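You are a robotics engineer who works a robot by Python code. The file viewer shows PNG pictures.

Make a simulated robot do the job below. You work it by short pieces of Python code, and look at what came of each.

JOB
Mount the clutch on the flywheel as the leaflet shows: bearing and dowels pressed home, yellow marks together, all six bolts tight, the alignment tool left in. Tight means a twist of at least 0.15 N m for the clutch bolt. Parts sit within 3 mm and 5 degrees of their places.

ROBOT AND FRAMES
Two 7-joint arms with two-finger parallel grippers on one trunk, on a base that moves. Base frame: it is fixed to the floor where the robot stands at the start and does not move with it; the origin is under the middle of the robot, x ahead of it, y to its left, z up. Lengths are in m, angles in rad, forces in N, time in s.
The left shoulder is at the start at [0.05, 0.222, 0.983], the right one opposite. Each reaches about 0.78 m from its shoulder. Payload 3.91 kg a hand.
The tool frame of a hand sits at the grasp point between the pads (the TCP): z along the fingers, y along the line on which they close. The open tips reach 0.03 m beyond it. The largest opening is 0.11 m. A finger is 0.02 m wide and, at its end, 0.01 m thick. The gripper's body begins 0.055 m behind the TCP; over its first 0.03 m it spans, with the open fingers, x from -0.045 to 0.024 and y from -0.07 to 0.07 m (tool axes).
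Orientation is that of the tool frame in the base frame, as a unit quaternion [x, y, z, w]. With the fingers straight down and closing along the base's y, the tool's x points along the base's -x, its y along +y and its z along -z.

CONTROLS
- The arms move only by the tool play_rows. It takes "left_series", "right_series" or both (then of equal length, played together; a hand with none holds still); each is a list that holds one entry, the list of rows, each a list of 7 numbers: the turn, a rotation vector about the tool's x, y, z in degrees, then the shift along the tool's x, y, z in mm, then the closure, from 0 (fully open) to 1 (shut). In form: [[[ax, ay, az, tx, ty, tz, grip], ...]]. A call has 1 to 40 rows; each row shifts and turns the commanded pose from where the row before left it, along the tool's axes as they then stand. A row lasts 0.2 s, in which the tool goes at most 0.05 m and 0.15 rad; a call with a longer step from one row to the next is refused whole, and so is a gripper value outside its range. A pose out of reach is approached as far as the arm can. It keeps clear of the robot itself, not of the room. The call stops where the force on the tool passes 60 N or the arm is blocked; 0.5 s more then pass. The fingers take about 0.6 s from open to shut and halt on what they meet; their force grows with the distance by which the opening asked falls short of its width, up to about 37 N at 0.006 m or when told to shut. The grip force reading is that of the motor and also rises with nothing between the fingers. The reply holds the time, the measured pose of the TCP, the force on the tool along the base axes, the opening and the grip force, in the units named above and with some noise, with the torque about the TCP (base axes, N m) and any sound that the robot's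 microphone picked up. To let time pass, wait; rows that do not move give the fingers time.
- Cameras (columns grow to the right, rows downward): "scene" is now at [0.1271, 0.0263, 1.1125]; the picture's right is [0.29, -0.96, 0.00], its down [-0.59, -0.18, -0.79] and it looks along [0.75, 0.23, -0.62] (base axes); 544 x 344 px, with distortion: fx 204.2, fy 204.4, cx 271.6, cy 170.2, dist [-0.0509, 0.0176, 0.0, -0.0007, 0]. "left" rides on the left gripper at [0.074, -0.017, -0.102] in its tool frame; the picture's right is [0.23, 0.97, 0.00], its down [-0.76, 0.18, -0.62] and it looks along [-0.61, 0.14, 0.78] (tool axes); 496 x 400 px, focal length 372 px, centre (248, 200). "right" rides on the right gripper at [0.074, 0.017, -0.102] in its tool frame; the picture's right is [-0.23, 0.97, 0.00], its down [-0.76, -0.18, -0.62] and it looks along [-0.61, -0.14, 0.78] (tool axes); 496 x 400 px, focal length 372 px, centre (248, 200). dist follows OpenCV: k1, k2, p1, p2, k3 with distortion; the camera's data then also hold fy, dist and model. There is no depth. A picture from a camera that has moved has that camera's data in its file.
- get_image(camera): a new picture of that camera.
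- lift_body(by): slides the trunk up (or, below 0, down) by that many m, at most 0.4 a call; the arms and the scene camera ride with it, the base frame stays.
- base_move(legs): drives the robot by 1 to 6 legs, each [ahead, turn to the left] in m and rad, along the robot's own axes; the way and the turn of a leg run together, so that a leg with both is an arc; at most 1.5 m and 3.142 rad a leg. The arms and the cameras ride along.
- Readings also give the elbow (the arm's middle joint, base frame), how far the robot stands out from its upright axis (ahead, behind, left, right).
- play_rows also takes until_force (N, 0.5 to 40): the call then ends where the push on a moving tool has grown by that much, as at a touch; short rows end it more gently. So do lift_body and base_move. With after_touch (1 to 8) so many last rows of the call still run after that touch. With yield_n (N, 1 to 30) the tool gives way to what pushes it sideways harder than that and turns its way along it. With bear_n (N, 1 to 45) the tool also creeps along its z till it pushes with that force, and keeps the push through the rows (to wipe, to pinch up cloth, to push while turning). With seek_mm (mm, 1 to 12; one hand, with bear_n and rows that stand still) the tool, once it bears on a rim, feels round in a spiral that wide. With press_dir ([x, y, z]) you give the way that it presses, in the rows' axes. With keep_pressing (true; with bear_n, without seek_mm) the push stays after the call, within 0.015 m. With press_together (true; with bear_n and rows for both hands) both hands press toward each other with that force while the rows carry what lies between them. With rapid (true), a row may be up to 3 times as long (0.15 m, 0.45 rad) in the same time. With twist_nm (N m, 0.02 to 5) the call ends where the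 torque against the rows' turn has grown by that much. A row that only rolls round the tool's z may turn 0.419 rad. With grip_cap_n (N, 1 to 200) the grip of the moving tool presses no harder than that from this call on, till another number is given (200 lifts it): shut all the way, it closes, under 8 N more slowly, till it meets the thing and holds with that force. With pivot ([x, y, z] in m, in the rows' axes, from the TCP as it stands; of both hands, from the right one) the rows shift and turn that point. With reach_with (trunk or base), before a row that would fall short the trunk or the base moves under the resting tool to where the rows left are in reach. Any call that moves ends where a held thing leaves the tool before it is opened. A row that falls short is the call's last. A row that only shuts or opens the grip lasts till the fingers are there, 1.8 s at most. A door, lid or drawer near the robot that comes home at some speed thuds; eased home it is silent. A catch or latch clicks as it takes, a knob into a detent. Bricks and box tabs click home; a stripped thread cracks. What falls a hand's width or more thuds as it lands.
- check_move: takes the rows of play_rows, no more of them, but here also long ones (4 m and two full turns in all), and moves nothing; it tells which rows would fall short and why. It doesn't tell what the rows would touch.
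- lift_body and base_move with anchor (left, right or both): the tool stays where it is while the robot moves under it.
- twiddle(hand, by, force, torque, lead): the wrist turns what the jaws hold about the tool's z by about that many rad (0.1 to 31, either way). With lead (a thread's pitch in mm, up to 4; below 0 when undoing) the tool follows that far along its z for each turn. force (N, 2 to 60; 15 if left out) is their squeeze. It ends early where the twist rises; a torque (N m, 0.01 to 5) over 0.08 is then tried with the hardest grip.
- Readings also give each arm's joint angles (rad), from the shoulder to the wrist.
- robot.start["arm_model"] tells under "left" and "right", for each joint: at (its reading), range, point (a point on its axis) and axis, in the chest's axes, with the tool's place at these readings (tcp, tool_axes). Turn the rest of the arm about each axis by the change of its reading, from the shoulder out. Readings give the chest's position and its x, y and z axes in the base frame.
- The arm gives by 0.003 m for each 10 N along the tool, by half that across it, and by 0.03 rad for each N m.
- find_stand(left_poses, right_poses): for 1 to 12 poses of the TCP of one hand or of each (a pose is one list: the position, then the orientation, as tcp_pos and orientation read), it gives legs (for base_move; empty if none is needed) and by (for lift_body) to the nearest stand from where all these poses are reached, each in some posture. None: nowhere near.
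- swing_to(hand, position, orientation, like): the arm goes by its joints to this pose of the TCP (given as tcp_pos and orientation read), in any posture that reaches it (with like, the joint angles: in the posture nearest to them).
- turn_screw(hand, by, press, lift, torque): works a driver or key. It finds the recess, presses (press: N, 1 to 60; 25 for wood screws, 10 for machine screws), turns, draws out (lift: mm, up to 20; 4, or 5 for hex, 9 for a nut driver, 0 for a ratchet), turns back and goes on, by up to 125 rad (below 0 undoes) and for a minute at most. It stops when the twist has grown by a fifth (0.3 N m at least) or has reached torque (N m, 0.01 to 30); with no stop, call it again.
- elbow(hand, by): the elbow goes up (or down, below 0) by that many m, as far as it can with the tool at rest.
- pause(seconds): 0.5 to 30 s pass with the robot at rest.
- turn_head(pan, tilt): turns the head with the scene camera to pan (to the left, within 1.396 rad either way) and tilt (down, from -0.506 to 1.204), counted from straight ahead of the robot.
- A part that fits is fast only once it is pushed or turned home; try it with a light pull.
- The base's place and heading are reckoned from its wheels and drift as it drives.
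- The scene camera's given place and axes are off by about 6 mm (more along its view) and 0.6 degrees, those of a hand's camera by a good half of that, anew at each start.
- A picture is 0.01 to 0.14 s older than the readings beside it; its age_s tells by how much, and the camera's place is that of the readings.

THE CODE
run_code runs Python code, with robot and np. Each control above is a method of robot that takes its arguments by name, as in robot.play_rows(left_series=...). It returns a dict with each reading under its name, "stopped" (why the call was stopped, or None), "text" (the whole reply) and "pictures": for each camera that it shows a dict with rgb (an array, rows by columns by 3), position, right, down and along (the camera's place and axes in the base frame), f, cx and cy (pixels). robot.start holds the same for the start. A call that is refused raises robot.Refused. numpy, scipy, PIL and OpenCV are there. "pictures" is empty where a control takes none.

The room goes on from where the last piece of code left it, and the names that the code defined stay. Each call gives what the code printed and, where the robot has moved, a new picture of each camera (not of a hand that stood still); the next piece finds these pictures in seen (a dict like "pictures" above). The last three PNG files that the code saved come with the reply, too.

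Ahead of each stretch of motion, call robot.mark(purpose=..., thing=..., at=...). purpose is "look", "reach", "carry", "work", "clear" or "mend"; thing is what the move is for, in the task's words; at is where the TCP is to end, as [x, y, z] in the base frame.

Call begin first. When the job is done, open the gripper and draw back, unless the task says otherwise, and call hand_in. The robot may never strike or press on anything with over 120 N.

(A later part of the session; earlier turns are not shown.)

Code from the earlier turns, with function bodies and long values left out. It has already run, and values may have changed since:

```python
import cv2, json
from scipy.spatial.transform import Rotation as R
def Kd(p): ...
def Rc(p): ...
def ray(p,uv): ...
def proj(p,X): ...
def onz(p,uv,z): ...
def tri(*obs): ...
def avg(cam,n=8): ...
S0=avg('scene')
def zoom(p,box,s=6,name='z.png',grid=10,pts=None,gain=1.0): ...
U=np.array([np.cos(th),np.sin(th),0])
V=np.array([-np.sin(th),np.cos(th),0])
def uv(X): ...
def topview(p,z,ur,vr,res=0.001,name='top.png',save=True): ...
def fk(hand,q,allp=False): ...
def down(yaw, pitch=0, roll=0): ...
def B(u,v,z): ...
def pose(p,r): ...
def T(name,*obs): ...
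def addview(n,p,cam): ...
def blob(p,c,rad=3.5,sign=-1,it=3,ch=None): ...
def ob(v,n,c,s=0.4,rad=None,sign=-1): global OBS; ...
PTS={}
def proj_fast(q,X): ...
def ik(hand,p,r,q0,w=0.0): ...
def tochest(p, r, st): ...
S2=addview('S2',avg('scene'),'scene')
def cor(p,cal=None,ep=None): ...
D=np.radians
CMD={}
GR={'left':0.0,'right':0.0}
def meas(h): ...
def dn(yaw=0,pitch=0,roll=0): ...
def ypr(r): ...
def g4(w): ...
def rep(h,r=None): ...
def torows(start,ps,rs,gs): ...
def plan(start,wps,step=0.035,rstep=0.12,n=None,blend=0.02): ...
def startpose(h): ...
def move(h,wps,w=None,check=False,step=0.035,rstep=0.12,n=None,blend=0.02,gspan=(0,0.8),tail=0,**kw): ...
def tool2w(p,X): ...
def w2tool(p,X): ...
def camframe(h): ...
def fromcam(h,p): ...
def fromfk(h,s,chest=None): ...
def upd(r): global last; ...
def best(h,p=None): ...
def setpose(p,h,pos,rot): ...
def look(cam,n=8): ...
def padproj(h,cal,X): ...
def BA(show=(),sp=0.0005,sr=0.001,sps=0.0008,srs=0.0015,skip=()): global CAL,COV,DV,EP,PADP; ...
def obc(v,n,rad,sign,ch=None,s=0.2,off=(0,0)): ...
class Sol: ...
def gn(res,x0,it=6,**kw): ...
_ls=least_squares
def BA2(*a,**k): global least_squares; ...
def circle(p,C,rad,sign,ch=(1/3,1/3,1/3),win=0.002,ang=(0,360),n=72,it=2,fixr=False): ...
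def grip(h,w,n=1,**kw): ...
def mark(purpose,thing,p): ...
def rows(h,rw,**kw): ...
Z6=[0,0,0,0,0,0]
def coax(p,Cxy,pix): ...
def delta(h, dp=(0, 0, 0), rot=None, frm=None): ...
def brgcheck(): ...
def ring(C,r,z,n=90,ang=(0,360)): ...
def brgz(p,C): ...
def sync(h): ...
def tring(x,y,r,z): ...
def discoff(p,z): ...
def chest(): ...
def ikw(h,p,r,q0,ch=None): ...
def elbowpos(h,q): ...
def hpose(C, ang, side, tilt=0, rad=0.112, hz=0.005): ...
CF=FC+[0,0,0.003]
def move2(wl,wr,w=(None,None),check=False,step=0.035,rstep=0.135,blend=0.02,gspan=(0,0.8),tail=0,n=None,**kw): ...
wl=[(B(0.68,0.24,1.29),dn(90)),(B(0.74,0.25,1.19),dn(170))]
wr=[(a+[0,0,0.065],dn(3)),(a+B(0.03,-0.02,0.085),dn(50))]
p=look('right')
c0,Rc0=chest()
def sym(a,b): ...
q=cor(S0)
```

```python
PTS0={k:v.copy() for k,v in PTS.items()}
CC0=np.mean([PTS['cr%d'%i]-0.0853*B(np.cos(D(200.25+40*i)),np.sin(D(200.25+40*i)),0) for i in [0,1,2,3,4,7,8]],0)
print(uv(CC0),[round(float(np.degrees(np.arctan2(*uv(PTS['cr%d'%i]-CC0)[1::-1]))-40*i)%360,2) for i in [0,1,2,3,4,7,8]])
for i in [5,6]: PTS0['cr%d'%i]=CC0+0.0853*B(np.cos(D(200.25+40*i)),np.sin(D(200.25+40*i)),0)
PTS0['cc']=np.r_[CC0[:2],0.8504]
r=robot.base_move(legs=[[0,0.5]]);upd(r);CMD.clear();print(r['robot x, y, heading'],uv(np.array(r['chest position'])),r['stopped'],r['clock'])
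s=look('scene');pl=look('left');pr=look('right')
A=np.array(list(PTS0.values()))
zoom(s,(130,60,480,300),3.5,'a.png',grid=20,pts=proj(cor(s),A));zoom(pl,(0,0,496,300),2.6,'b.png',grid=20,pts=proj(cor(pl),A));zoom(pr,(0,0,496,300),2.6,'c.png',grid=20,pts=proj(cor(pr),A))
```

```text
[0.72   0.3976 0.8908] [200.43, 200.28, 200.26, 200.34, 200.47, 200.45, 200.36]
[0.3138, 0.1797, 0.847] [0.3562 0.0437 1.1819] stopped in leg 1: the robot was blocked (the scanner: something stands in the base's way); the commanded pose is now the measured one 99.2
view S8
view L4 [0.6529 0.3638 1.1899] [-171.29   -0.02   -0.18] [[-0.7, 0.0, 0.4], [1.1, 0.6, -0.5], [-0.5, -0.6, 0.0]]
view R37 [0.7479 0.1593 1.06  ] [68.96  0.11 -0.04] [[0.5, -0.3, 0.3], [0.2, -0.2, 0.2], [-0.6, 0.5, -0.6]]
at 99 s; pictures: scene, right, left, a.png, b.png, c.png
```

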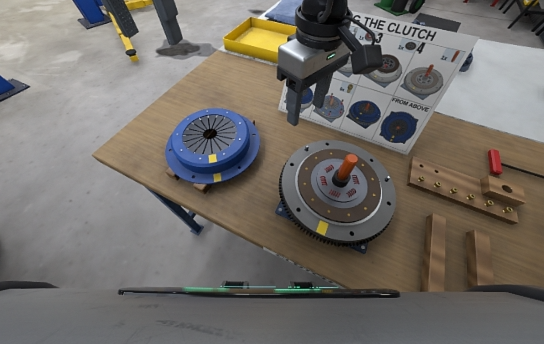

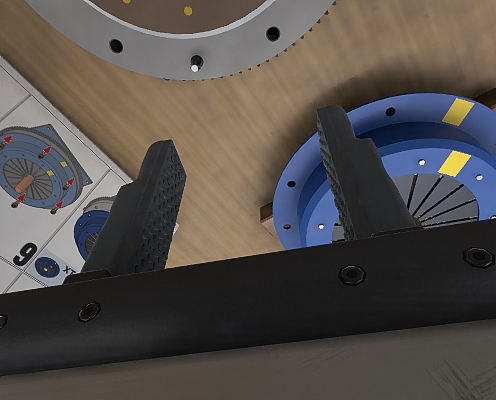

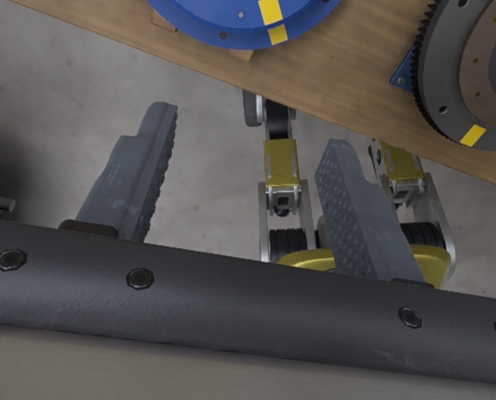

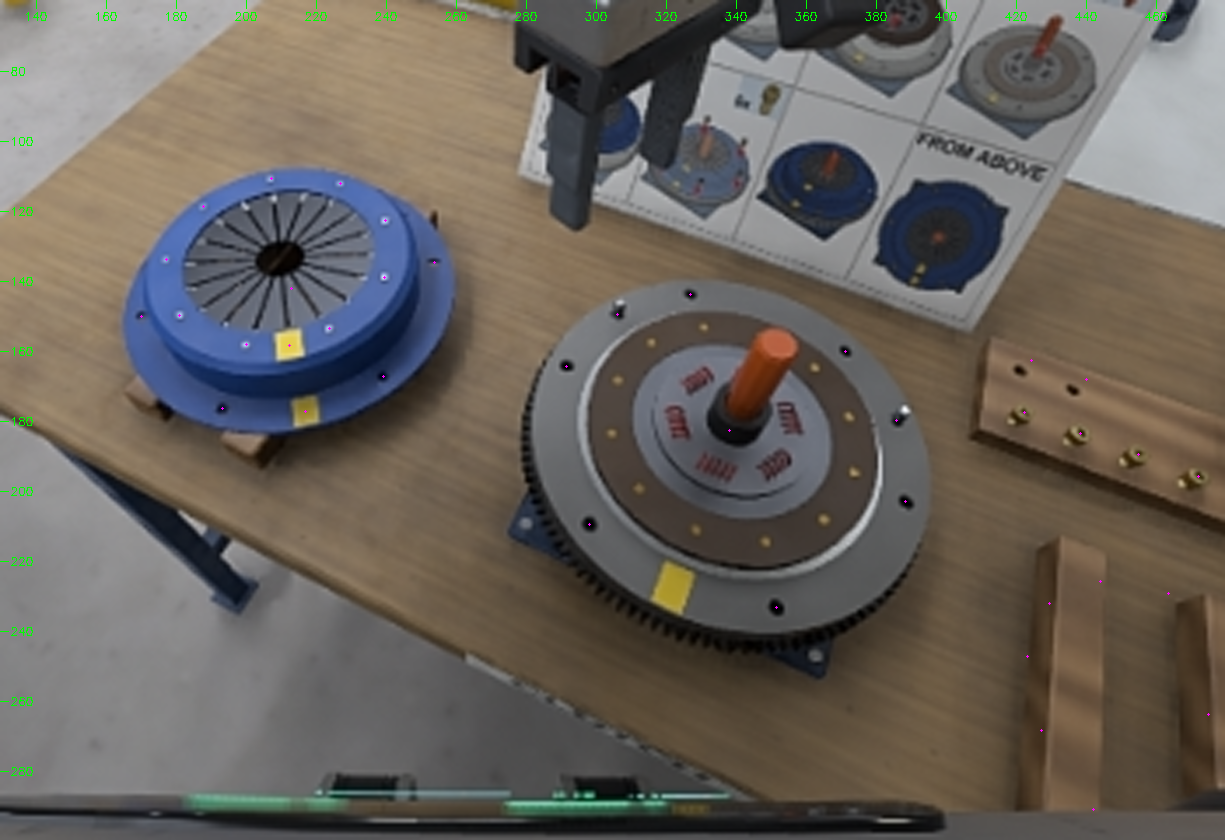

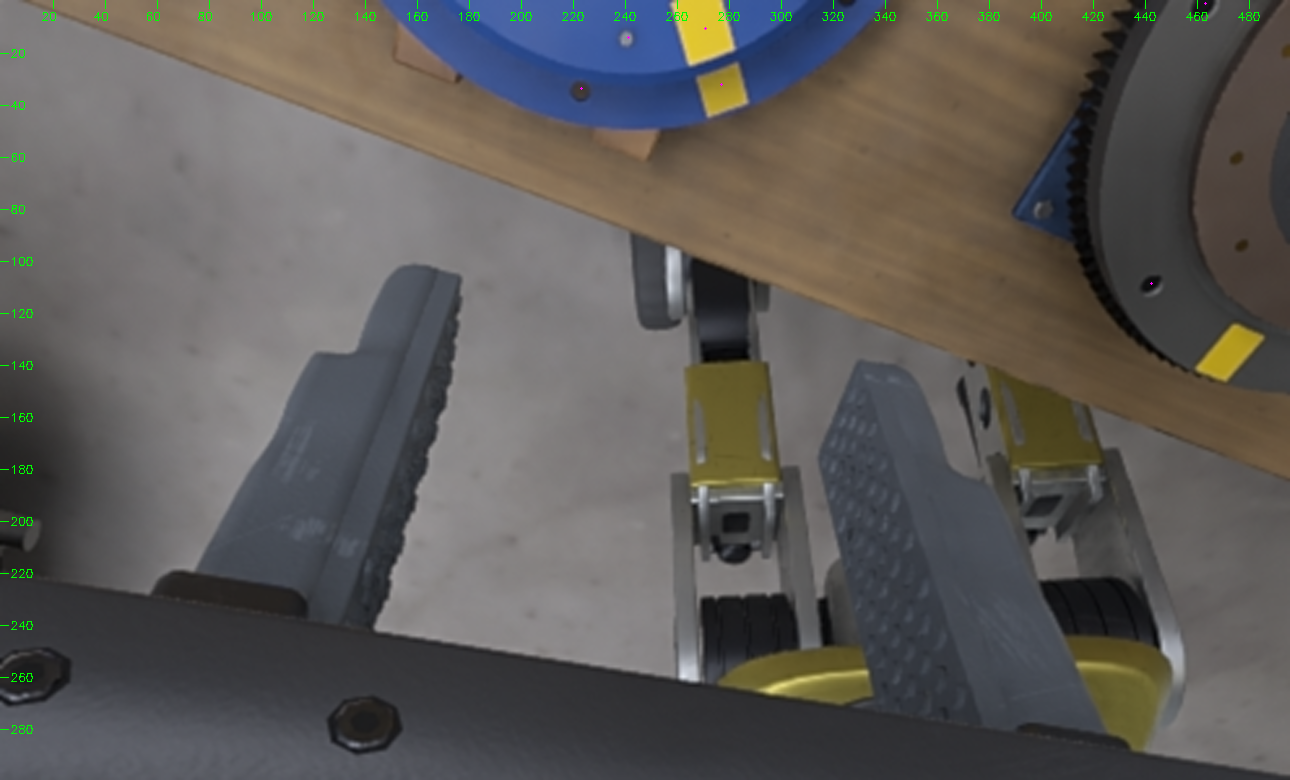

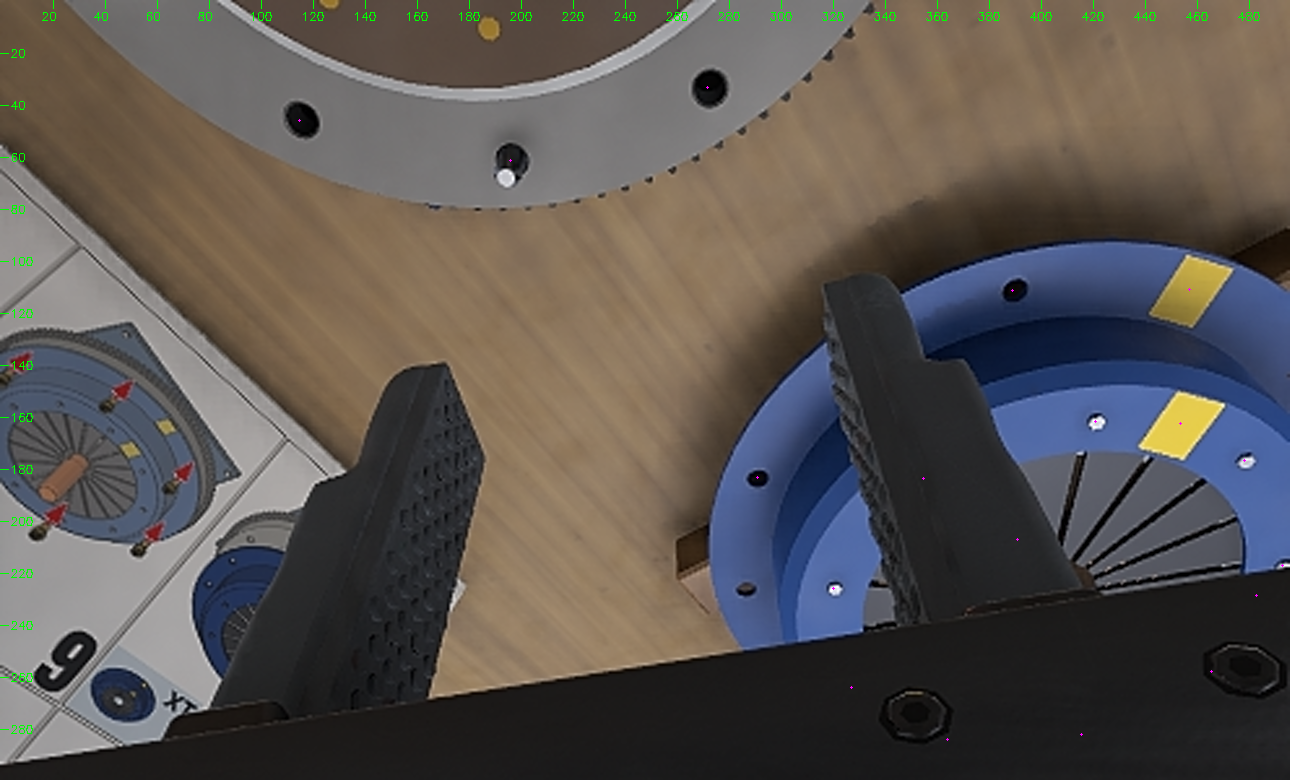

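```python
CC=PTS0['cc'];c0,Rc0=chest()
for a0 in [84,86,88,90]:
    for h,a,q7 in [('right',a0+180,-2.9),('left',a0,2.3)]:
        q=np.r_[1.6,0.4,-1.85,1.6,-1.5,1.3,q7]
        for C,da in [(CC,0),(CC+[0,0,.06],0),(CF+[0,0,.115],-40),(CF,-40)]:
            q,e=ikw(h,*hpose(C,a+da,1,0,0.107),q);print(a0,h,np.round(q,2),round(e,3))
sync('left');sync('right')
for a0 in [85,88,90]:
    pl_,rl=hpose(CC,a0,1,0,0.115);pr_,rr=hpose(CC,a0+180,1,0,0.115)
    move2([(pl_+[0,0,.07],rl),(pl_,rl)],[(pr_+[0,0,.07],rr),(pr_,rr),hpose(CC,a0+180,1,0,0.100)],w=(0.075,0.075),check=True)
```

```text
84 right [ 1.51 -0.02 -1.85  1.33 -1.56  1.29 -2.8 ] 0.0
84 right [ 1.61  0.01 -1.78  1.38 -1.49  1.38 -2.79] 0.0
84 right [ 1.28  0.99 -1.06  2.49 -1.37  1.88 -1.96] 0.219
84 right [ 0.57  0.94 -0.88  2.49 -2.01  1.88 -2.16] 0.15
84 left [ 1.53  0.64 -1.87  1.24 -1.49  1.25  1.6 ] 0.0
84 left [ 1.64  0.68 -1.84  1.29 -1.46  1.37  1.61] 0.0
84 left [ 1.75 -0.22 -1.68  1.05 -1.35  1.53  1.57] 0.0
84 left [ 1.54 -0.24 -1.82  1.02 -1.46  1.35  1.57] 0.0
86 right [ 1.51 -0.02 -1.85  1.32 -1.56  1.28 -2.85] 0.0
86 right [ 1.61  0.01 -1.78  1.37 -1.49  1.38 -2.84] 0.0
86 right [ 1.29  1.02 -1.06  2.49 -1.37  1.87 -2.01] 0.213
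86 right [ 0.58  0.97 -0.89  2.49 -2.    1.86 -2.2 ] 0.145
86 left [ 1.53  0.66 -1.87  1.26 -1.5   1.25  1.64] 0.0
86 left [ 1.64  0.69 -1.84  1.31 -1.46  1.36  1.65] 0.0
86 left [ 1.75 -0.2  -1.68  1.07 -1.35  1.53  1.61] 0.0
86 left [ 1.55 -0.22 -1.82  1.05 -1.47  1.35  1.61] 0.0
88 right [ 1.51 -0.01 -1.85  1.31 -1.56  1.29 -2.9 ] 0.0
88 right [ 1.61  0.01 -1.78  1.36 -1.49  1.38 -2.88] 0.0
88 right [ 1.29  1.04 -1.06  2.49 -1.37  1.86 -2.07] 0.207
88 right [ 0.6   0.99 -0.91  2.49 -1.99  1.83 -2.24] 0.138
88 left [ 1.54  0.67 -1.88  1.28 -1.5   1.25  1.68] 0.0
88 left [ 1.65  0.7  -1.85  1.33 -1.46  1.36  1.7 ] 0.0
88 left [ 1.75 -0.18 -1.68  1.1  -1.35  1.52  1.65] 0.0
88 left [ 1.55 -0.21 -1.83  1.07 -1.47  1.34  1.66] 0.0
90 right [ 1.51 -0.01 -1.86  1.3  -1.55  1.28 -2.94] 0.0
90 right [ 1.62  0.01 -1.79  1.35 -1.48  1.37 -2.93] 0.0
90 right [ 1.29  1.06 -1.07  2.49 -1.37  1.85 -2.13] 0.199
90 right [ 0.62  1.02 -0.93  2.49 -1.98  1.8  -2.29] 0.131
90 left [ 1.54  0.68 -1.88  1.3  -1.5   1.25  1.73] 0.0
90 left [ 1.65  0.71 -1.85  1.35 -1.46  1.36  1.74] 0.0
90 left [ 1.75 -0.17 -1.68  1.12 -1.35  1.52  1.7 ] 0.0
90 left [ 1.55 -0.19 -1.83  1.1  -1.47  1.34  1.7 ] 0.0
14 every row is in reach
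14 every row is in reach
15 every row is in reach
at 99 s; pictures: scene
```

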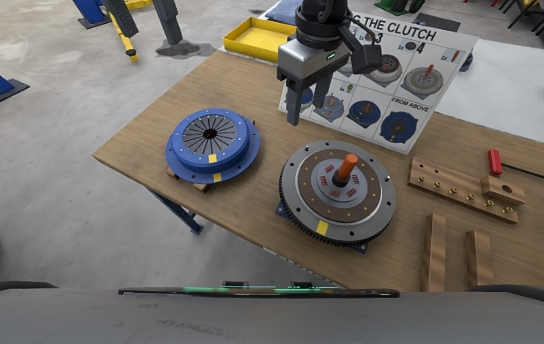

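```python
A0=88
pl_,rl=hpose(CC,A0,1,0,0.114,0.006);pr_,rr=hpose(CC,A0+180,1,0,0.114,0.006)
mark('reach','clutch cover',pl_)
move2([(pl_+[0,0,.075],rl),(pl_,rl)],[(pr_+[0,0,.075],rr),(pr_,rr)],w=(0.075,0.075),step=0.03)
pl=look('left');pr=look('right')
def cpt(ang,r_,z,C=None,rot=40.33):
    C=CC if C is None else C
    return np.r_[C[:2],0]+B(r_*np.cos(D(ang+rot)),r_*np.sin(D(ang+rot)),z)
A=np.array([cpt(160+40*i,.0853,.8908) for i in range(9)]+[cpt(a,.117,.8504) for a in [30,60,90,150,210,270,300,330]])
zoom(pl,(0,0,496,300),2.6,'b.png',grid=20,pts=proj(cor(pl),A),gain=1.3);zoom(pr,(0,0,496,300),2.6,'c.png',grid=20,pts=proj(cor(pr),A),gain=1.3)
```

```text
left t 102.5 uvz [0.7254 0.5102 0.8884] ypr [-92.33  -0.2    0.28] F [0.7 0.9 0.2] T [-0.01 -0.03  0.  ] w 0.074 gf 0.0 stop None ["left joints allow a turn about the tool's z of: [4.538, -1.396]", "right joints allow a turn about the tool's z of: [5.934, 0.0]", 'stops so far: 1']
   err mm [ 1.4 -1.4  0.3] deg 0.47 q [1.691, 0.611, -2.162, 1.262, -1.295, 1.108, 1.635]
right t 102.5 uvz [0.7163 0.2844 0.8873] ypr [88.41 -0.29  0.22] F [-0.3  0.5 -0.4] T [-0.02  0.01  0.  ] w 0.0756 gf 0.1 stop None ["left joints allow a turn about the tool's z of: [4.538, -1.396]", "right joints allow a turn about the tool's z of: [5.934, 0.0]", 'stops so far: 1']
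   err mm [ 0.3  0.7 -0.8] deg 0.54 q [1.489, 0.012, -1.82, 1.342, -1.593, 1.312, -2.889]
view L5 [0.7249 0.51   0.8881] [-92.31  -0.11   0.25] [[0.5, 0.1, 0.3], [-0.2, 0.5, -0.5], [-0.3, -0.7, 0.2]]
view R38 [0.7159 0.2842 0.8872] [88.37 -0.29  0.14] [[0.4, 0.1, 0.1], [0.4, -0.2, -0.4], [-0.8, 0.0, 0.3]]
at 103 s; pictures: scene, right, left, b.png, c.png
```

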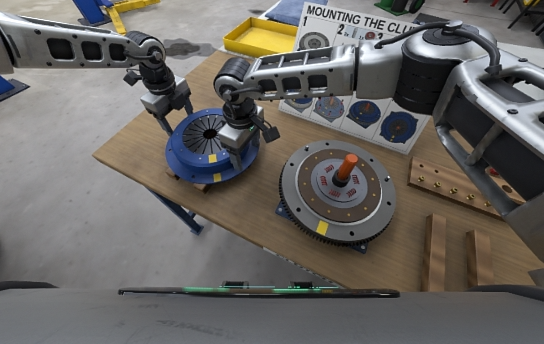

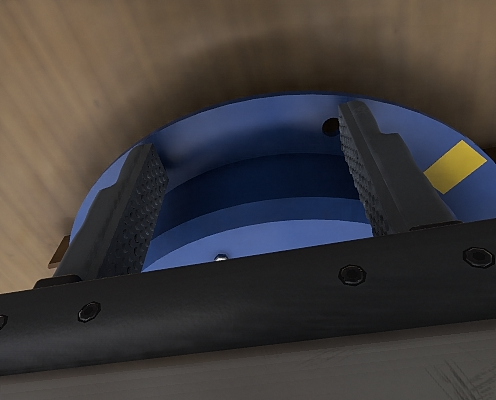

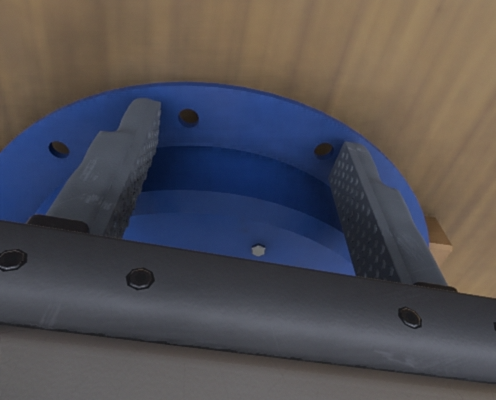

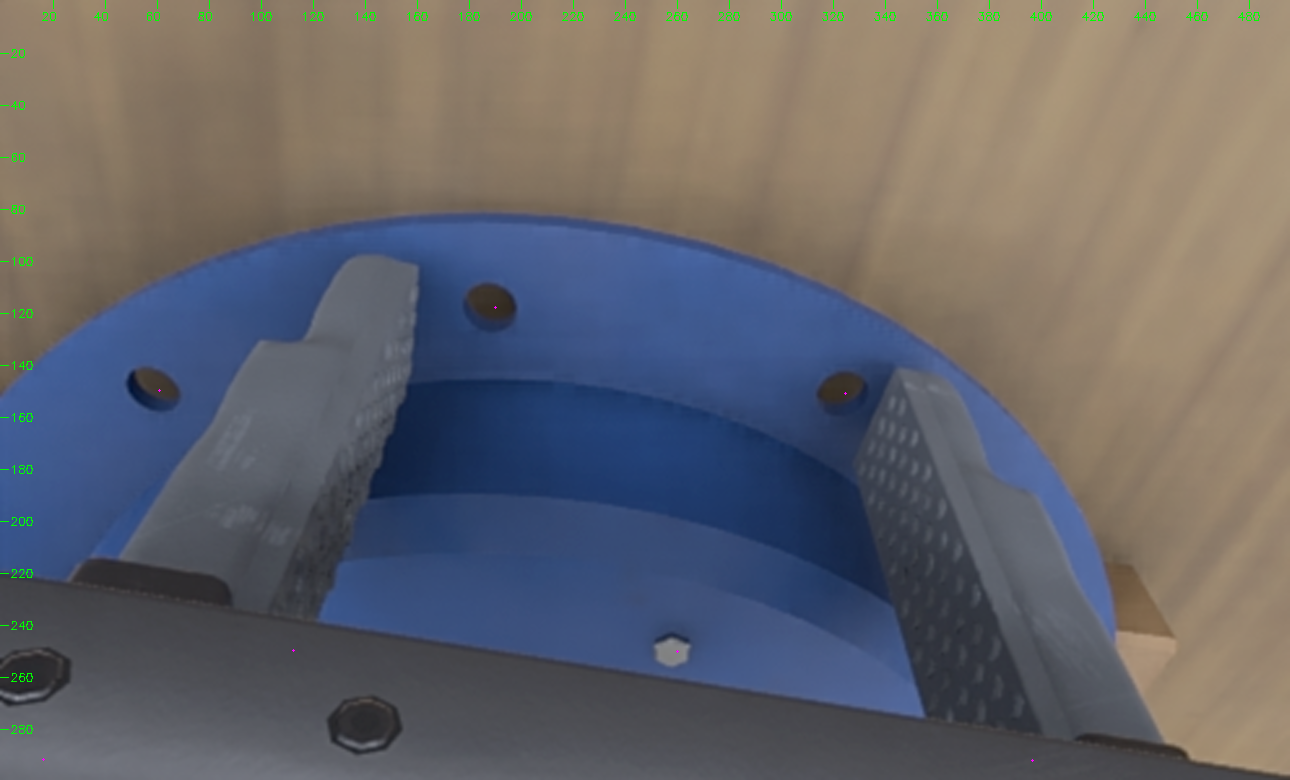

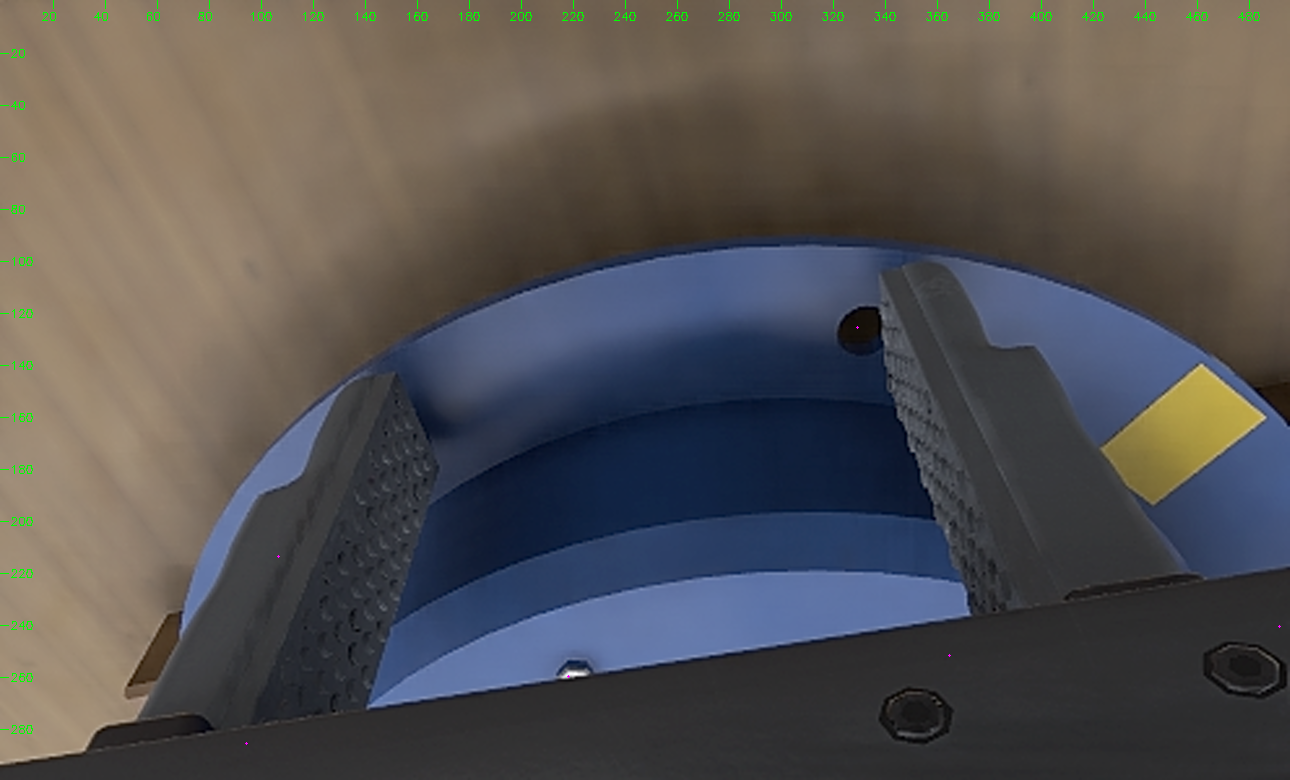

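```python
def rows2(rl,rr,**kw):
    f=lambda rw,h:[[float(a) for a in (list(x)+[GR[h]])[:7]] for x in rw]
    r=robot.play_rows(left_series=[f(rl,'left')],right_series=[f(rr,'right')],**kw);upd(r);CMD.clear()
    GR['left']=f(rl,'left')[-1][6];GR['right']=f(rr,'right')[-1][6]
    rep('left');rep('right');return r
rows2([[0,0,0.3,-4.5,-1.3,0]],[[0,0,0.3,-6,0.3,0]])
r=rows2([Z6]*8,[Z6]*8,bear_n=32,press_together=True)
```

```text
left t 103.2 uvz [0.7236 0.5067 0.8892] ypr [-92.33  -0.2    0.28] F [-0.1  0.3 -0.1] T [-0.01  0.02  0.02] w 0.074 gf 0.0 stop None ["left joints allow a turn about the tool's z of: [4.538, -1.396]", "right joints allow a turn about the tool's z of: [5.934, 0.0]", 'stops so far: 1']
right t 103.2 uvz [0.7166 0.289  0.8859] ypr [87.83 -0.32  0.06] F [0.3 0.7 0.2] T [-0.02  0.04  0.02] w 0.0756 gf 0.0 stop None ["left joints allow a turn about the tool's z of: [4.538, -1.396]", "right joints allow a turn about the tool's z of: [5.934, 0.0]", 'stops so far: 1']
left t 104.9 uvz [0.7213 0.5041 0.8886] ypr [-91.75  -1.37   0.17] F [ 3.4 26.8 -2. ] T [ 0.14 -0.11  0.  ] w 0.0748 gf 3.0 stop None ["left joints allow a turn about the tool's z of: [4.712, -1.396]", "right joints allow a turn about the tool's z of: [5.934, 0.0]", 'stops so far: 1']
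right t 104.9 uvz [0.7171 0.292  0.8875] ypr [88.51 -1.72  0.49] F [ -2.3 -36.6   8.3] T [-0.03  0.2   0.48] w 0.0764 gf 2.7 stop None ["left joints allow a turn about the tool's z of: [4.712, -1.396]", "right joints allow a turn about the tool's z of: [5.934, 0.0]", 'stops so far: 1']
at 105 s; pictures: scene, right, left
```

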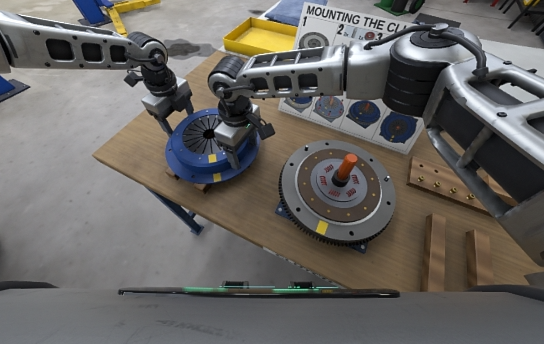

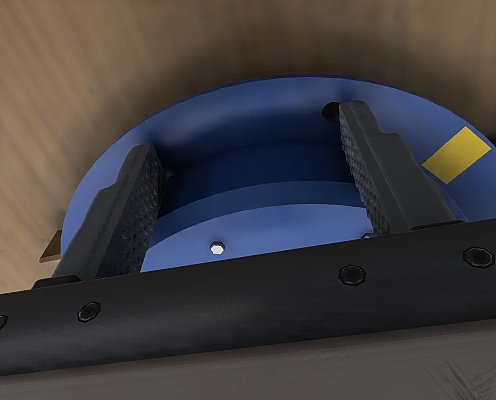

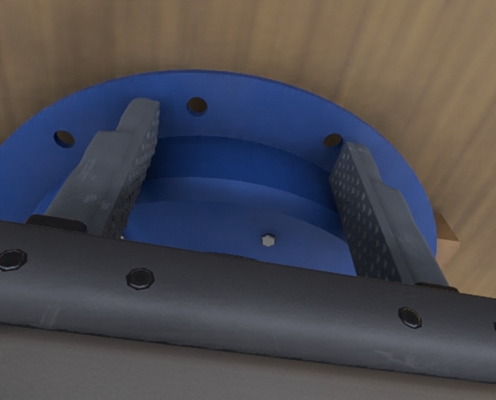

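```python
pl0=look('left');pr0=look('right')
mark('carry','clutch cover',hpose(CF,A0-40.3,1,0,0.107)[0])
up=[[0,0,0,0,0,-d] for d in [3,5,6,5,3]]+[Z6]*2
r=rows2(up,up,bear_n=34,press_together=True)
pl=look('left');pr=look('right')
def trk(a,b,c,n=14):
    g=lambda p:cv2.cvtColor(p['rgb'],cv2.COLOR_RGB2GRAY)
    o,s_,e=cv2.calcOpticalFlowPyrLK(g(a),g(b),np.float32(c).reshape(-1,1,2),None,winSize=(n,n),maxLevel=2);return np.round(o.reshape(-1,2)-c,2)
print(blob(pl0,(268,240),9,1,ch=(1,0,-.5)),blob(pl,(268,240),9,1,ch=(1,0,-.5)),blob(pr0,(218,247),9,1,ch=(1,0,-.5)),blob(pr,(218,247),9,1,ch=(1,0,-.5)))
```

```text
view L6 [0.7216 0.5036 0.8888] [-91.73  -1.42   0.19] [[-0.3, 0.4, -0.2], [0.2, -0.1, -0.4], [0.1, -0.3, 0.6]]
view R39 [0.7176 0.2918 0.8872] [88.53 -1.74  0.41] [[-0.5, 0.2, 0.3], [1.0, 0.5, -0.6], [-0.5, -0.7, 0.3]]
left t 106.5 uvz [0.7227 0.5059 0.9017] ypr [-91.    -2.19  -0.65] F [  5.1  32.8 -16.2] T [0.7  0.12 0.37] w 0.0753 gf 5.1 stop None ["left joints allow a turn about the tool's z of: [4.712, -1.396]", "right joints allow a turn about the tool's z of: [5.934, 0.0]", 'stops so far: 1']
right t 106.5 uvz [0.7182 0.2947 0.8951] ypr [88.5  -2.51 -0.19] F [ -4.3 -33.5 -16.4] T [-0.46 -0.17  0.4 ] w 0.077 gf 4.9 stop None ["left joints allow a turn about the tool's z of: [4.712, -1.396]", "right joints allow a turn about the tool's z of: [5.934, 0.0]", 'stops so far: 1']
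view L7 [0.7218 0.5054 0.9015] [-90.94  -2.26  -0.7 ] [[0.9, 0.4, 0.2], [-1.5, 0.6, -0.6], [0.6, -1.1, 0.4]]
view R40 [0.7178 0.2942 0.8963] [88.42 -2.53 -0.17] [[0.4, 0.4, -1.2], [-0.7, -0.6, 0.2], [0.3, 0.1, 1.0]]
[267.8012 240.4858] [266.2632 250.5683] [216.6861 249.2941] [224.3399 257.3423]
at 107 s; pictures: scene, right, left
```

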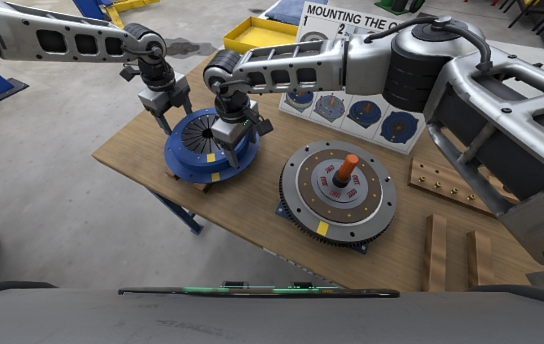

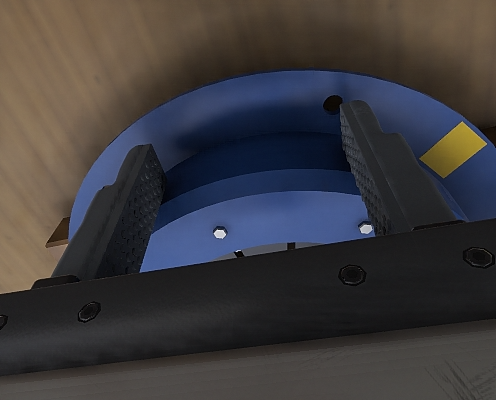

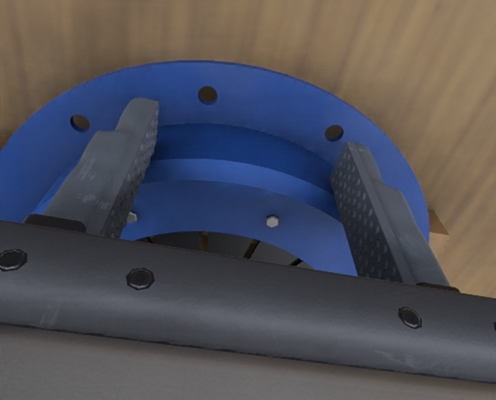

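```python
def coverfit(p,pix,model):
    # pose of the cover (model points in its own frame) from one view
    q=cor(p);model=np.array(model);pix=np.array(pix,float)
    def f(x): return (proj_fast(q,R.from_rotvec(x[3:]).apply(model)+x[:3])-pix).ravel()
    x0=np.r_[onz(q,pix[0],p['tcp'][0][2]-0.04)-R.from_euler('z',0).apply(model[0]),0,0,0]
    s=_ls(f,x0);return s.x,s.fun
cm=lambda a,r_,z:cpt(a,r_,z,np.zeros(3))
for p,hs,rv in [(L5,[(58,149),(188,117),(323,150)],(258,250)),(L6,[(64,138),(197,106),(332,141)],(268,240)),(L7,[(79,123),(207,95),(334,133)],(272,221))]:
    pix=[circle(p,onz(cor(p),c,0.8504),0.0044,1,(0,0,1),win=.002)[2] for c in hs]+[blob(p,rv,9,1,ch=(1,0,-.5))]
    print(p['name'],uv(onz(cor(p),pix[:3],0.8504))[:,:2].round(4).tolist(),uv(onz(cor(p),pix[3],0.8908)))
for p,rv in [(R39,(218,247)),(R40,(220,233))]:
    o=circle(p,CC,0.1315,1,(1,0,-1),win=.004,ang=(235,300));print(p['name'],uv(o[0]),o[1],uv(onz(cor(p),blob(p,rv,9,1,ch=(1,0,-.5)),0.8908)))
s=look('scene');zoom(s,(155,95,275,200),8,'a.png',gain=1.5);zoom(S8,(155,95,275,200),8,'b.png',gain=1.5)
zoom(L7,(60,40,440,280),3.3,'c.png',gain=1.8,grid=20)
```

```text
L5 [[0.6433, 0.4868], [0.6983, 0.5125], [0.759, 0.5075]] [0.7335 0.4814 0.8908]
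L6 [[0.6428, 0.4861], [0.6977, 0.5121], [0.7584, 0.5073]] [0.733  0.481  0.8908]
L7 [[0.6445, 0.4889], [0.7004, 0.5146], [0.7611, 0.509]] [0.7359 0.4828 0.8908]
R39 [0.7192 0.3917 0.8504] 0.12575071621707315 [0.7354 0.3149 0.8908]
R40 [0.72   0.3957 0.8504] 0.1273642707785008 [0.7353 0.3172 0.8908]
view S9
at 107 s; pictures: a.png, b.png, c.png
```

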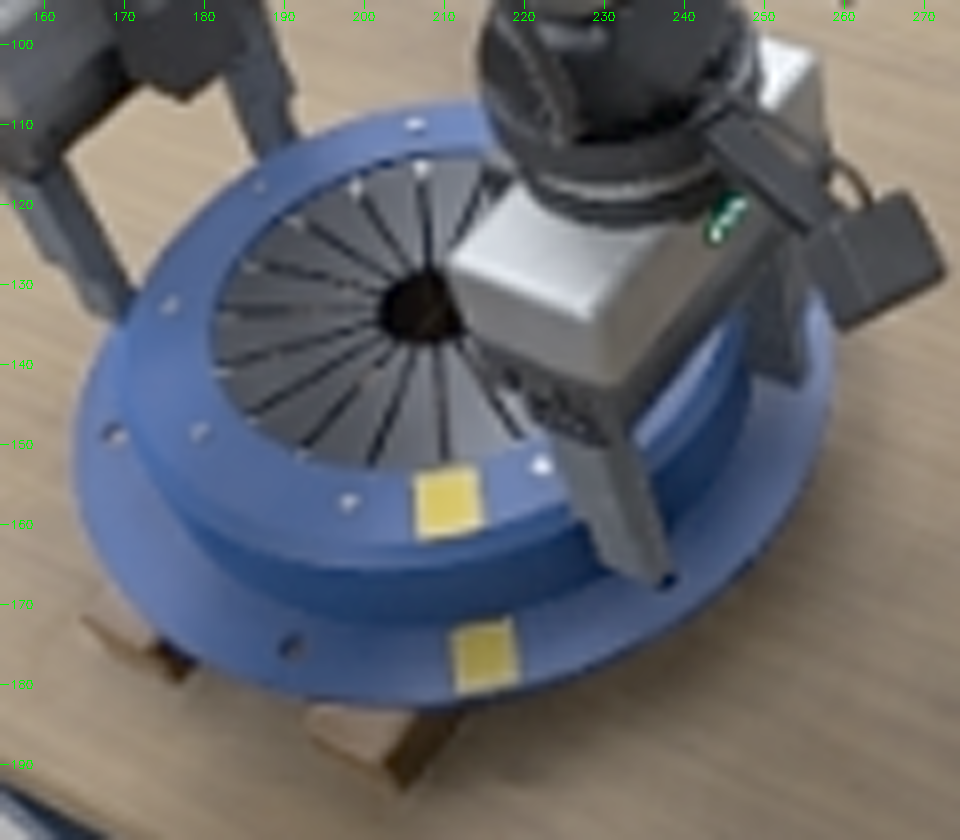

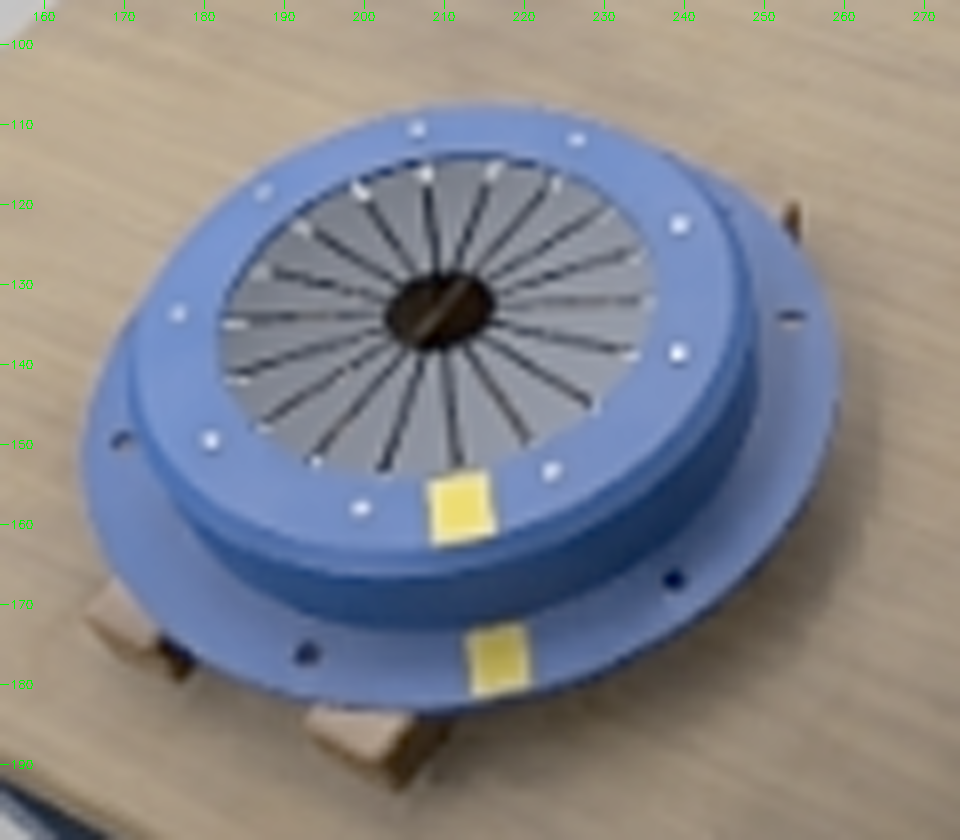

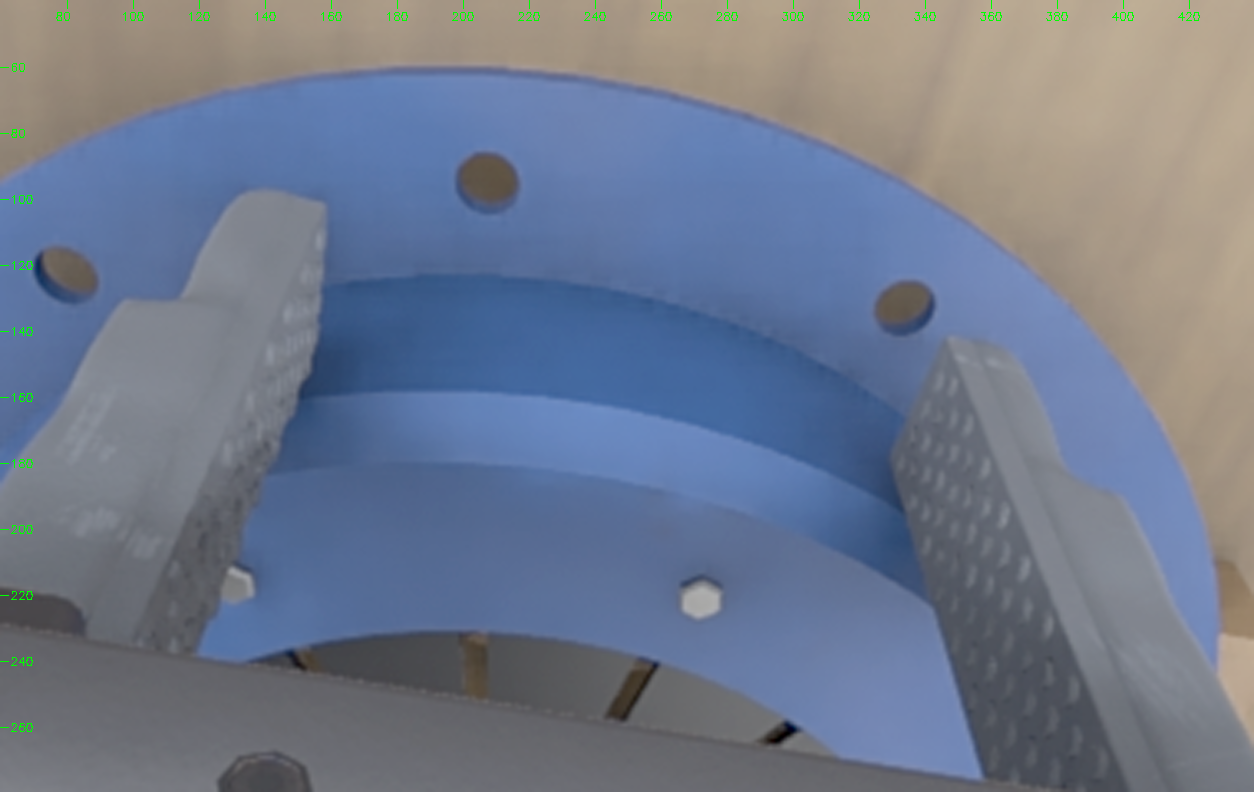

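```python
mark('mend','clutch cover',hpose(CC,A0,1,0,0.098,0.004)[0])
rw=[[0,0,0,3,0,5],[0,0,0,6,0,5],[0,0,0,4,0,2,g4(0.085)]]
r=rows2(rw,rw)
pl=look('left');pr=look('right');s=look('scene')
def scene_cover(s,C,rot,z=0.8908,idx=range(9)):
    X=[];M=[]
    for i in idx:
        c=blob(s,proj(cor(s),cpt(160+40*i,.0853,z,C,rot)),2.4,1,ch=(1,0,-.3));X.append(uv(onz(cor(s),c,z))[:2]);M.append(160+40*i)
    X=np.array(X);M=np.array(M)
    f=lambda x:(np.c_[x[0]+.0853*np.cos(D(M+x[2])),x[1]+.0853*np.sin(D(M+x[2]))]-X).ravel()*1000
    o=_ls(f,[*uv(C)[:2],rot],loss='cauchy',f_scale=.5);return o.x,np.round(o.fun,1)
print(scene_cover(S8,CC,40.33));print(scene_cover(s,CC+B(0,.003,0),40,idx=[0,1,5,6,7,8]))
```

```text
left t 107.7 uvz [0.7234 0.5036 0.9007] ypr [-91.91  -0.48   0.09] F [-0.1  5.   1.2] T [ 0.05 -0.1   0.23] w 0.0857 gf 0.4 stop None ["left joints allow a turn about the tool's z of: [4.712, -1.396]", "right joints allow a turn about the tool's z of: [5.934, 0.0]", 'stops so far: 1']
right t 107.7 uvz [0.7164 0.2936 0.8965] ypr [88.09  0.13 -0.19] F [-0.7 -0.1  0.5] T [ 0.    0.01 -0.03] w 0.085 gf 0.1 stop None ["left joints allow a turn about the tool's z of: [4.712, -1.396]", "right joints allow a turn about the tool's z of: [5.934, 0.0]", 'stops so far: 1']
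view L8 [0.7228 0.5038 0.9001] [-91.78  -0.54   0.1 ] [[0.7, -0.1, 0.6], [-0.7, 0.2, -0.8], [0.0, -0.1, 0.2]]
view R41 [0.7161 0.2936 0.8965] [88.02  0.07 -0.19] [[0.3, -0.1, 0.0], [-0.9, -0.2, -0.1], [0.6, 0.3, 0.0]]
view S10
(array([ 0.7202,  0.3983, 40.3995]), array([ 0.3,  0.1,  0.7,  0.1, -0.2,  0.2,  0.2, -0.1, -0.3, -0.1, -5.4, -5.3, -3.8, -8.1,  0.1, -0.1, -0.2,  0.1]))
(array([ 0.7201,  0.4002, 38.7882]), array([ -0.2,  -0. ,   0.2,  -0.5,  -9.7,  -9.4,  -4.8, -15.1,   0.2,   0.6,  -0.1,   0.1]))
at 108 s; pictures: scene, right, left
```

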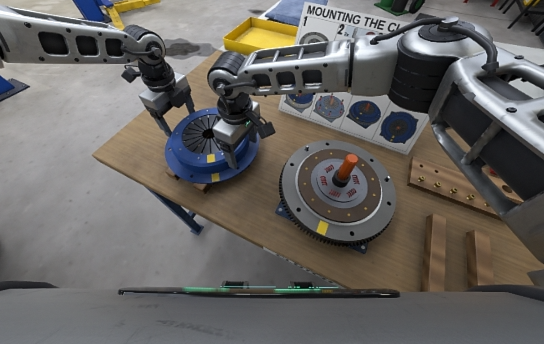

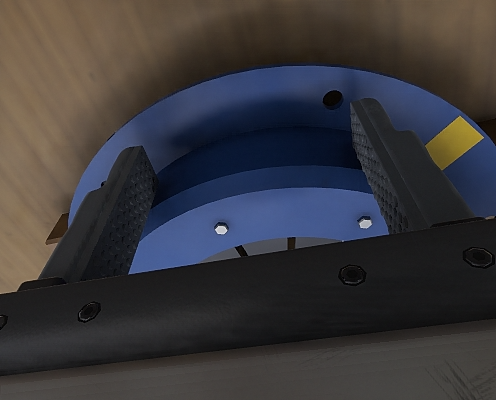

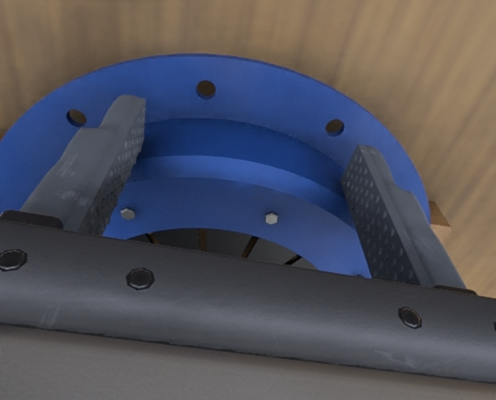

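```python
def hand_cover(views,C,rot,dz=0.0):
    X=[];M=[]
    for p,items in views:
        for kind,a in items:
            r_,z=(.0853,.8908) if kind=='r' else (.117,.8504)
            P=cpt(a,r_,z+dz,C,rot)
            try:
                if kind=='r': Pm=onz(cor(p),blob(p,proj(cor(p),P),10,1,ch=(1,0,-.5)),z+dz)
                else: Pm=circle(p,onz(cor(p),blob(p,proj(cor(p),P),13,-1,ch=(-.5,0,1)),z+dz),0.0044,1,(0,0,1),win=.002)[0]
            except Exception as e: continue
            X.append(uv(Pm)[:2]);M.append((a,r_))
    X=np.array(X);M=np.array(M)
    f=lambda x:(np.c_[x[0]+M[:,1]*np.cos(D(M[:,0]+x[2])),x[1]+M[:,1]*np.sin(D(M[:,0]+x[2]))]-X).ravel()*1000
    o=_ls(f,[*uv(C)[:2],rot],loss='cauchy',f_scale=.7);return o.x,np.round(o.fun,1)
x,e=hand_cover([(L8,[('r',40),('r',80),('h',30),('h',60),('h',90)]),(R41,[('r',200),('r',240),('h',210)])],B(.7201,.3997,0),38.8);print(x,e)
CC=B(x[0],x[1],0.8504);ROT=x[2]
CMD['left']=L8['tcp'];CMD['right']=R41['tcp'];CMD['left']=(CMD['left'][0]+B(0,-.002,0),CMD['left'][1])
tl=hpose(CC,A0,1,4,0.0985,0.0055);tr=hpose(CC,A0+180,1,4,0.0985,0.0055)
move2([tl],[tr],w=(0.11,0.11),n=4,gspan=(0,0.5))
r=rows2([Z6]*10,[Z6]*10,bear_n=45,press_together=True)
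pl0=look('left');pr0=look('right')
```

```text
[ 0.7194  0.3994 38.9627] [-0.   0.5  0.1  0.1 -0.4  0.3  0.   0.1  0.5  0.1 -0.1 -0.6 -0.2 -0.6  0.1 -0.3]
left t 108.8 uvz [0.7234 0.4998 0.8863] ypr [-92.38   4.23  -0.26] F [1.7 3.3 0.8] T [ 0.08 -0.01  0.05] w 0.1098 gf 0.0 stop None ["left joints allow a turn about the tool's z of: [4.538, -1.571]", "right joints allow a turn about the tool's z of: [5.934, 0.0]", 'stops so far: 1']
   err mm [ 0.4 -0.3 -0.5] deg 0.53 q [1.66, 0.62, -2.121, 1.241, -1.239, 1.131, 1.587]
right t 108.8 uvz [0.7164 0.3001 0.8862] ypr [87.92  3.75  0.22] F [-0.1 -2.1  0.8] T [-0.03 -0.04 -0.05] w 0.11 gf 0.0 stop None ["left joints allow a turn about the tool's z of: [4.538, -1.571]", "right joints allow a turn about the tool's z of: [5.934, 0.0]", 'stops so far: 1']
   err mm [ 0.5  1.3 -0.6] deg 0.34 q [1.475, 0.005, -1.806, 1.325, -1.621, 1.255, -2.885]
left t 111.1 uvz [0.7217 0.4976 0.8863] ypr [-91.91   0.64  -0.12] F [ 4.  40.1 -2.9] T [ 1.2  -0.04 -0.17] w 0.1101 gf 1.9 stop None ["left joints allow a turn about the tool's z of: [4.712, -1.396]", "right joints allow a turn about the tool's z of: [5.934, 0.0]", 'stops so far: 1']
right t 111.1 uvz [0.7174 0.3029 0.887 ] ypr [88.41  0.44  0.16] F [ -5.3 -49.3  11.9] T [-0.95  0.07  0.26] w 0.1101 gf 0.9 stop None ["left joints allow a turn about the tool's z of: [4.712, -1.396]", "right joints allow a turn about the tool's z of: [5.934, 0.0]", 'stops so far: 1']
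view L9 [0.7225 0.4982 0.8858] [-91.89   0.6   -0.11] [[-0.8, -0.5, 0.5], [-0.4, 0.8, -0.3], [1.3, -0.3, -0.2]]
view R42 [0.7177 0.3027 0.8867] [88.33  0.33  0.24] [[-0.3, 0.2, 0.3], [-1.4, 0.0, 0.0], [1.7, -0.2, -0.3]]
at 111 s; pictures: scene, right, left
```

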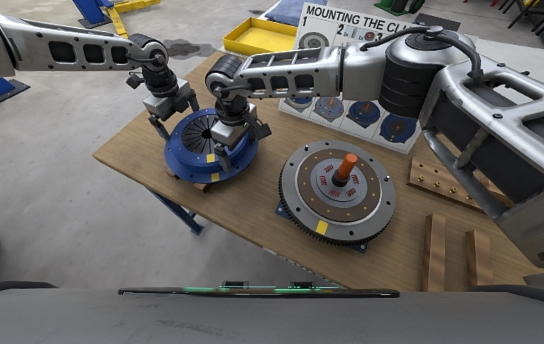

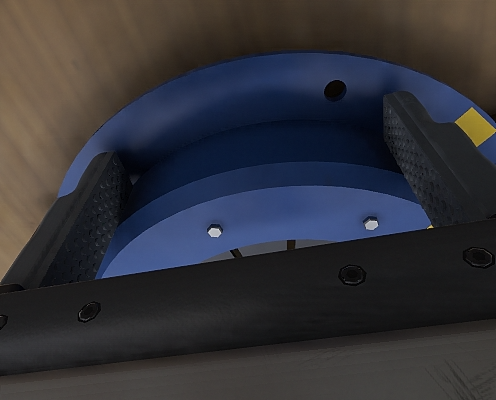

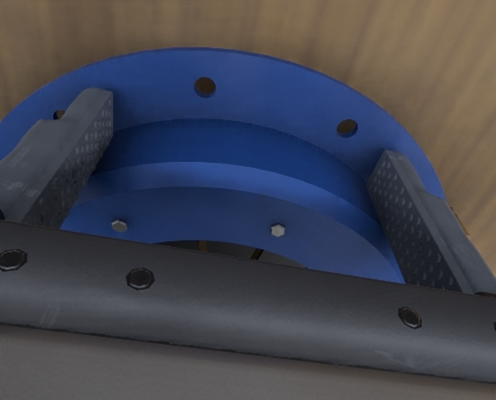

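```python
ul=[[0,-0.25,0,0.07*d,0,-d] for d in [3,4,4,4,4,2]]+[Z6]*3
ur=[[0,-0.25,0,0.07*d+.3,0,-d] for d in [5,6,5,4,4,2]]+[Z6]*3
r=rows2(ul,ur,bear_n=45,press_together=True)
pl=look('left');pr=look('right')
FL=np.array([(119,226),(278,230.)]);FR=np.array([(214,231),(371,224.)])
def slip(p,p0,F):
    out=[]
    for c in F:
        g=p['rgb'].astype(float)@[1,0,-.5];g=cv2.GaussianBlur(g,(0,0),3);x,y=int(c[0]),int(c[1]);w=g[y-22:y+10,x-14:x+15];j=np.unravel_index(w.argmax(),w.shape)
        out.append(np.round(blob(p,(x-14+j[1],y-22+j[0]),10,1,ch=(1,0,-.5))-blob(p0,c,10,1,ch=(1,0,-.5)),2).tolist())
    return out
print(slip(pl,pl0,FL),slip(pr,pr0,FR))
s=look('scene');zoom(s,(155,95,275,200),8,'a.png',gain=1.5)
```

```text
left t 113.1 uvz [0.7208 0.4991 0.8999] ypr [-91.33   1.53  -0.62] F [  3.2  44.8 -18.3] T [ 1.56 -0.13  0.09] w 0.1102 gf 1.6 stop None ["left joints allow a turn about the tool's z of: [4.538, -1.396]", "right joints allow a turn about the tool's z of: [5.934, 0.0]", 'stops so far: 1']
right t 113.1 uvz [0.7164 0.3044 0.8991] ypr [88.91  0.53  0.64] F [ -3.2 -45.5 -14.4] T [-1.21  0.12  0.54] w 0.1101 gf 0.1 stop None ["left joints allow a turn about the tool's z of: [4.538, -1.396]", "right joints allow a turn about the tool's z of: [5.934, 0.0]", 'stops so far: 1']
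view L10 [0.7215 0.4997 0.8985] [-91.33   1.52  -0.64] [[-0.7, -0.6, 1.4], [0.8, 0.1, -1.2], [-0.1, 0.5, -0.2]]
view R43 [0.7174 0.3038 0.8989] [88.84  0.55  0.6 ] [[-1.1, 0.6, 0.2], [-0.2, -0.8, -0.1], [1.2, 0.1, -0.1]]
[[0.29, 0.33], [-0.46, 0.85]] [[-0.08, -0.13], [-0.25, -0.07]]
view S11
at 113 s; pictures: scene, right, left, a.png
```

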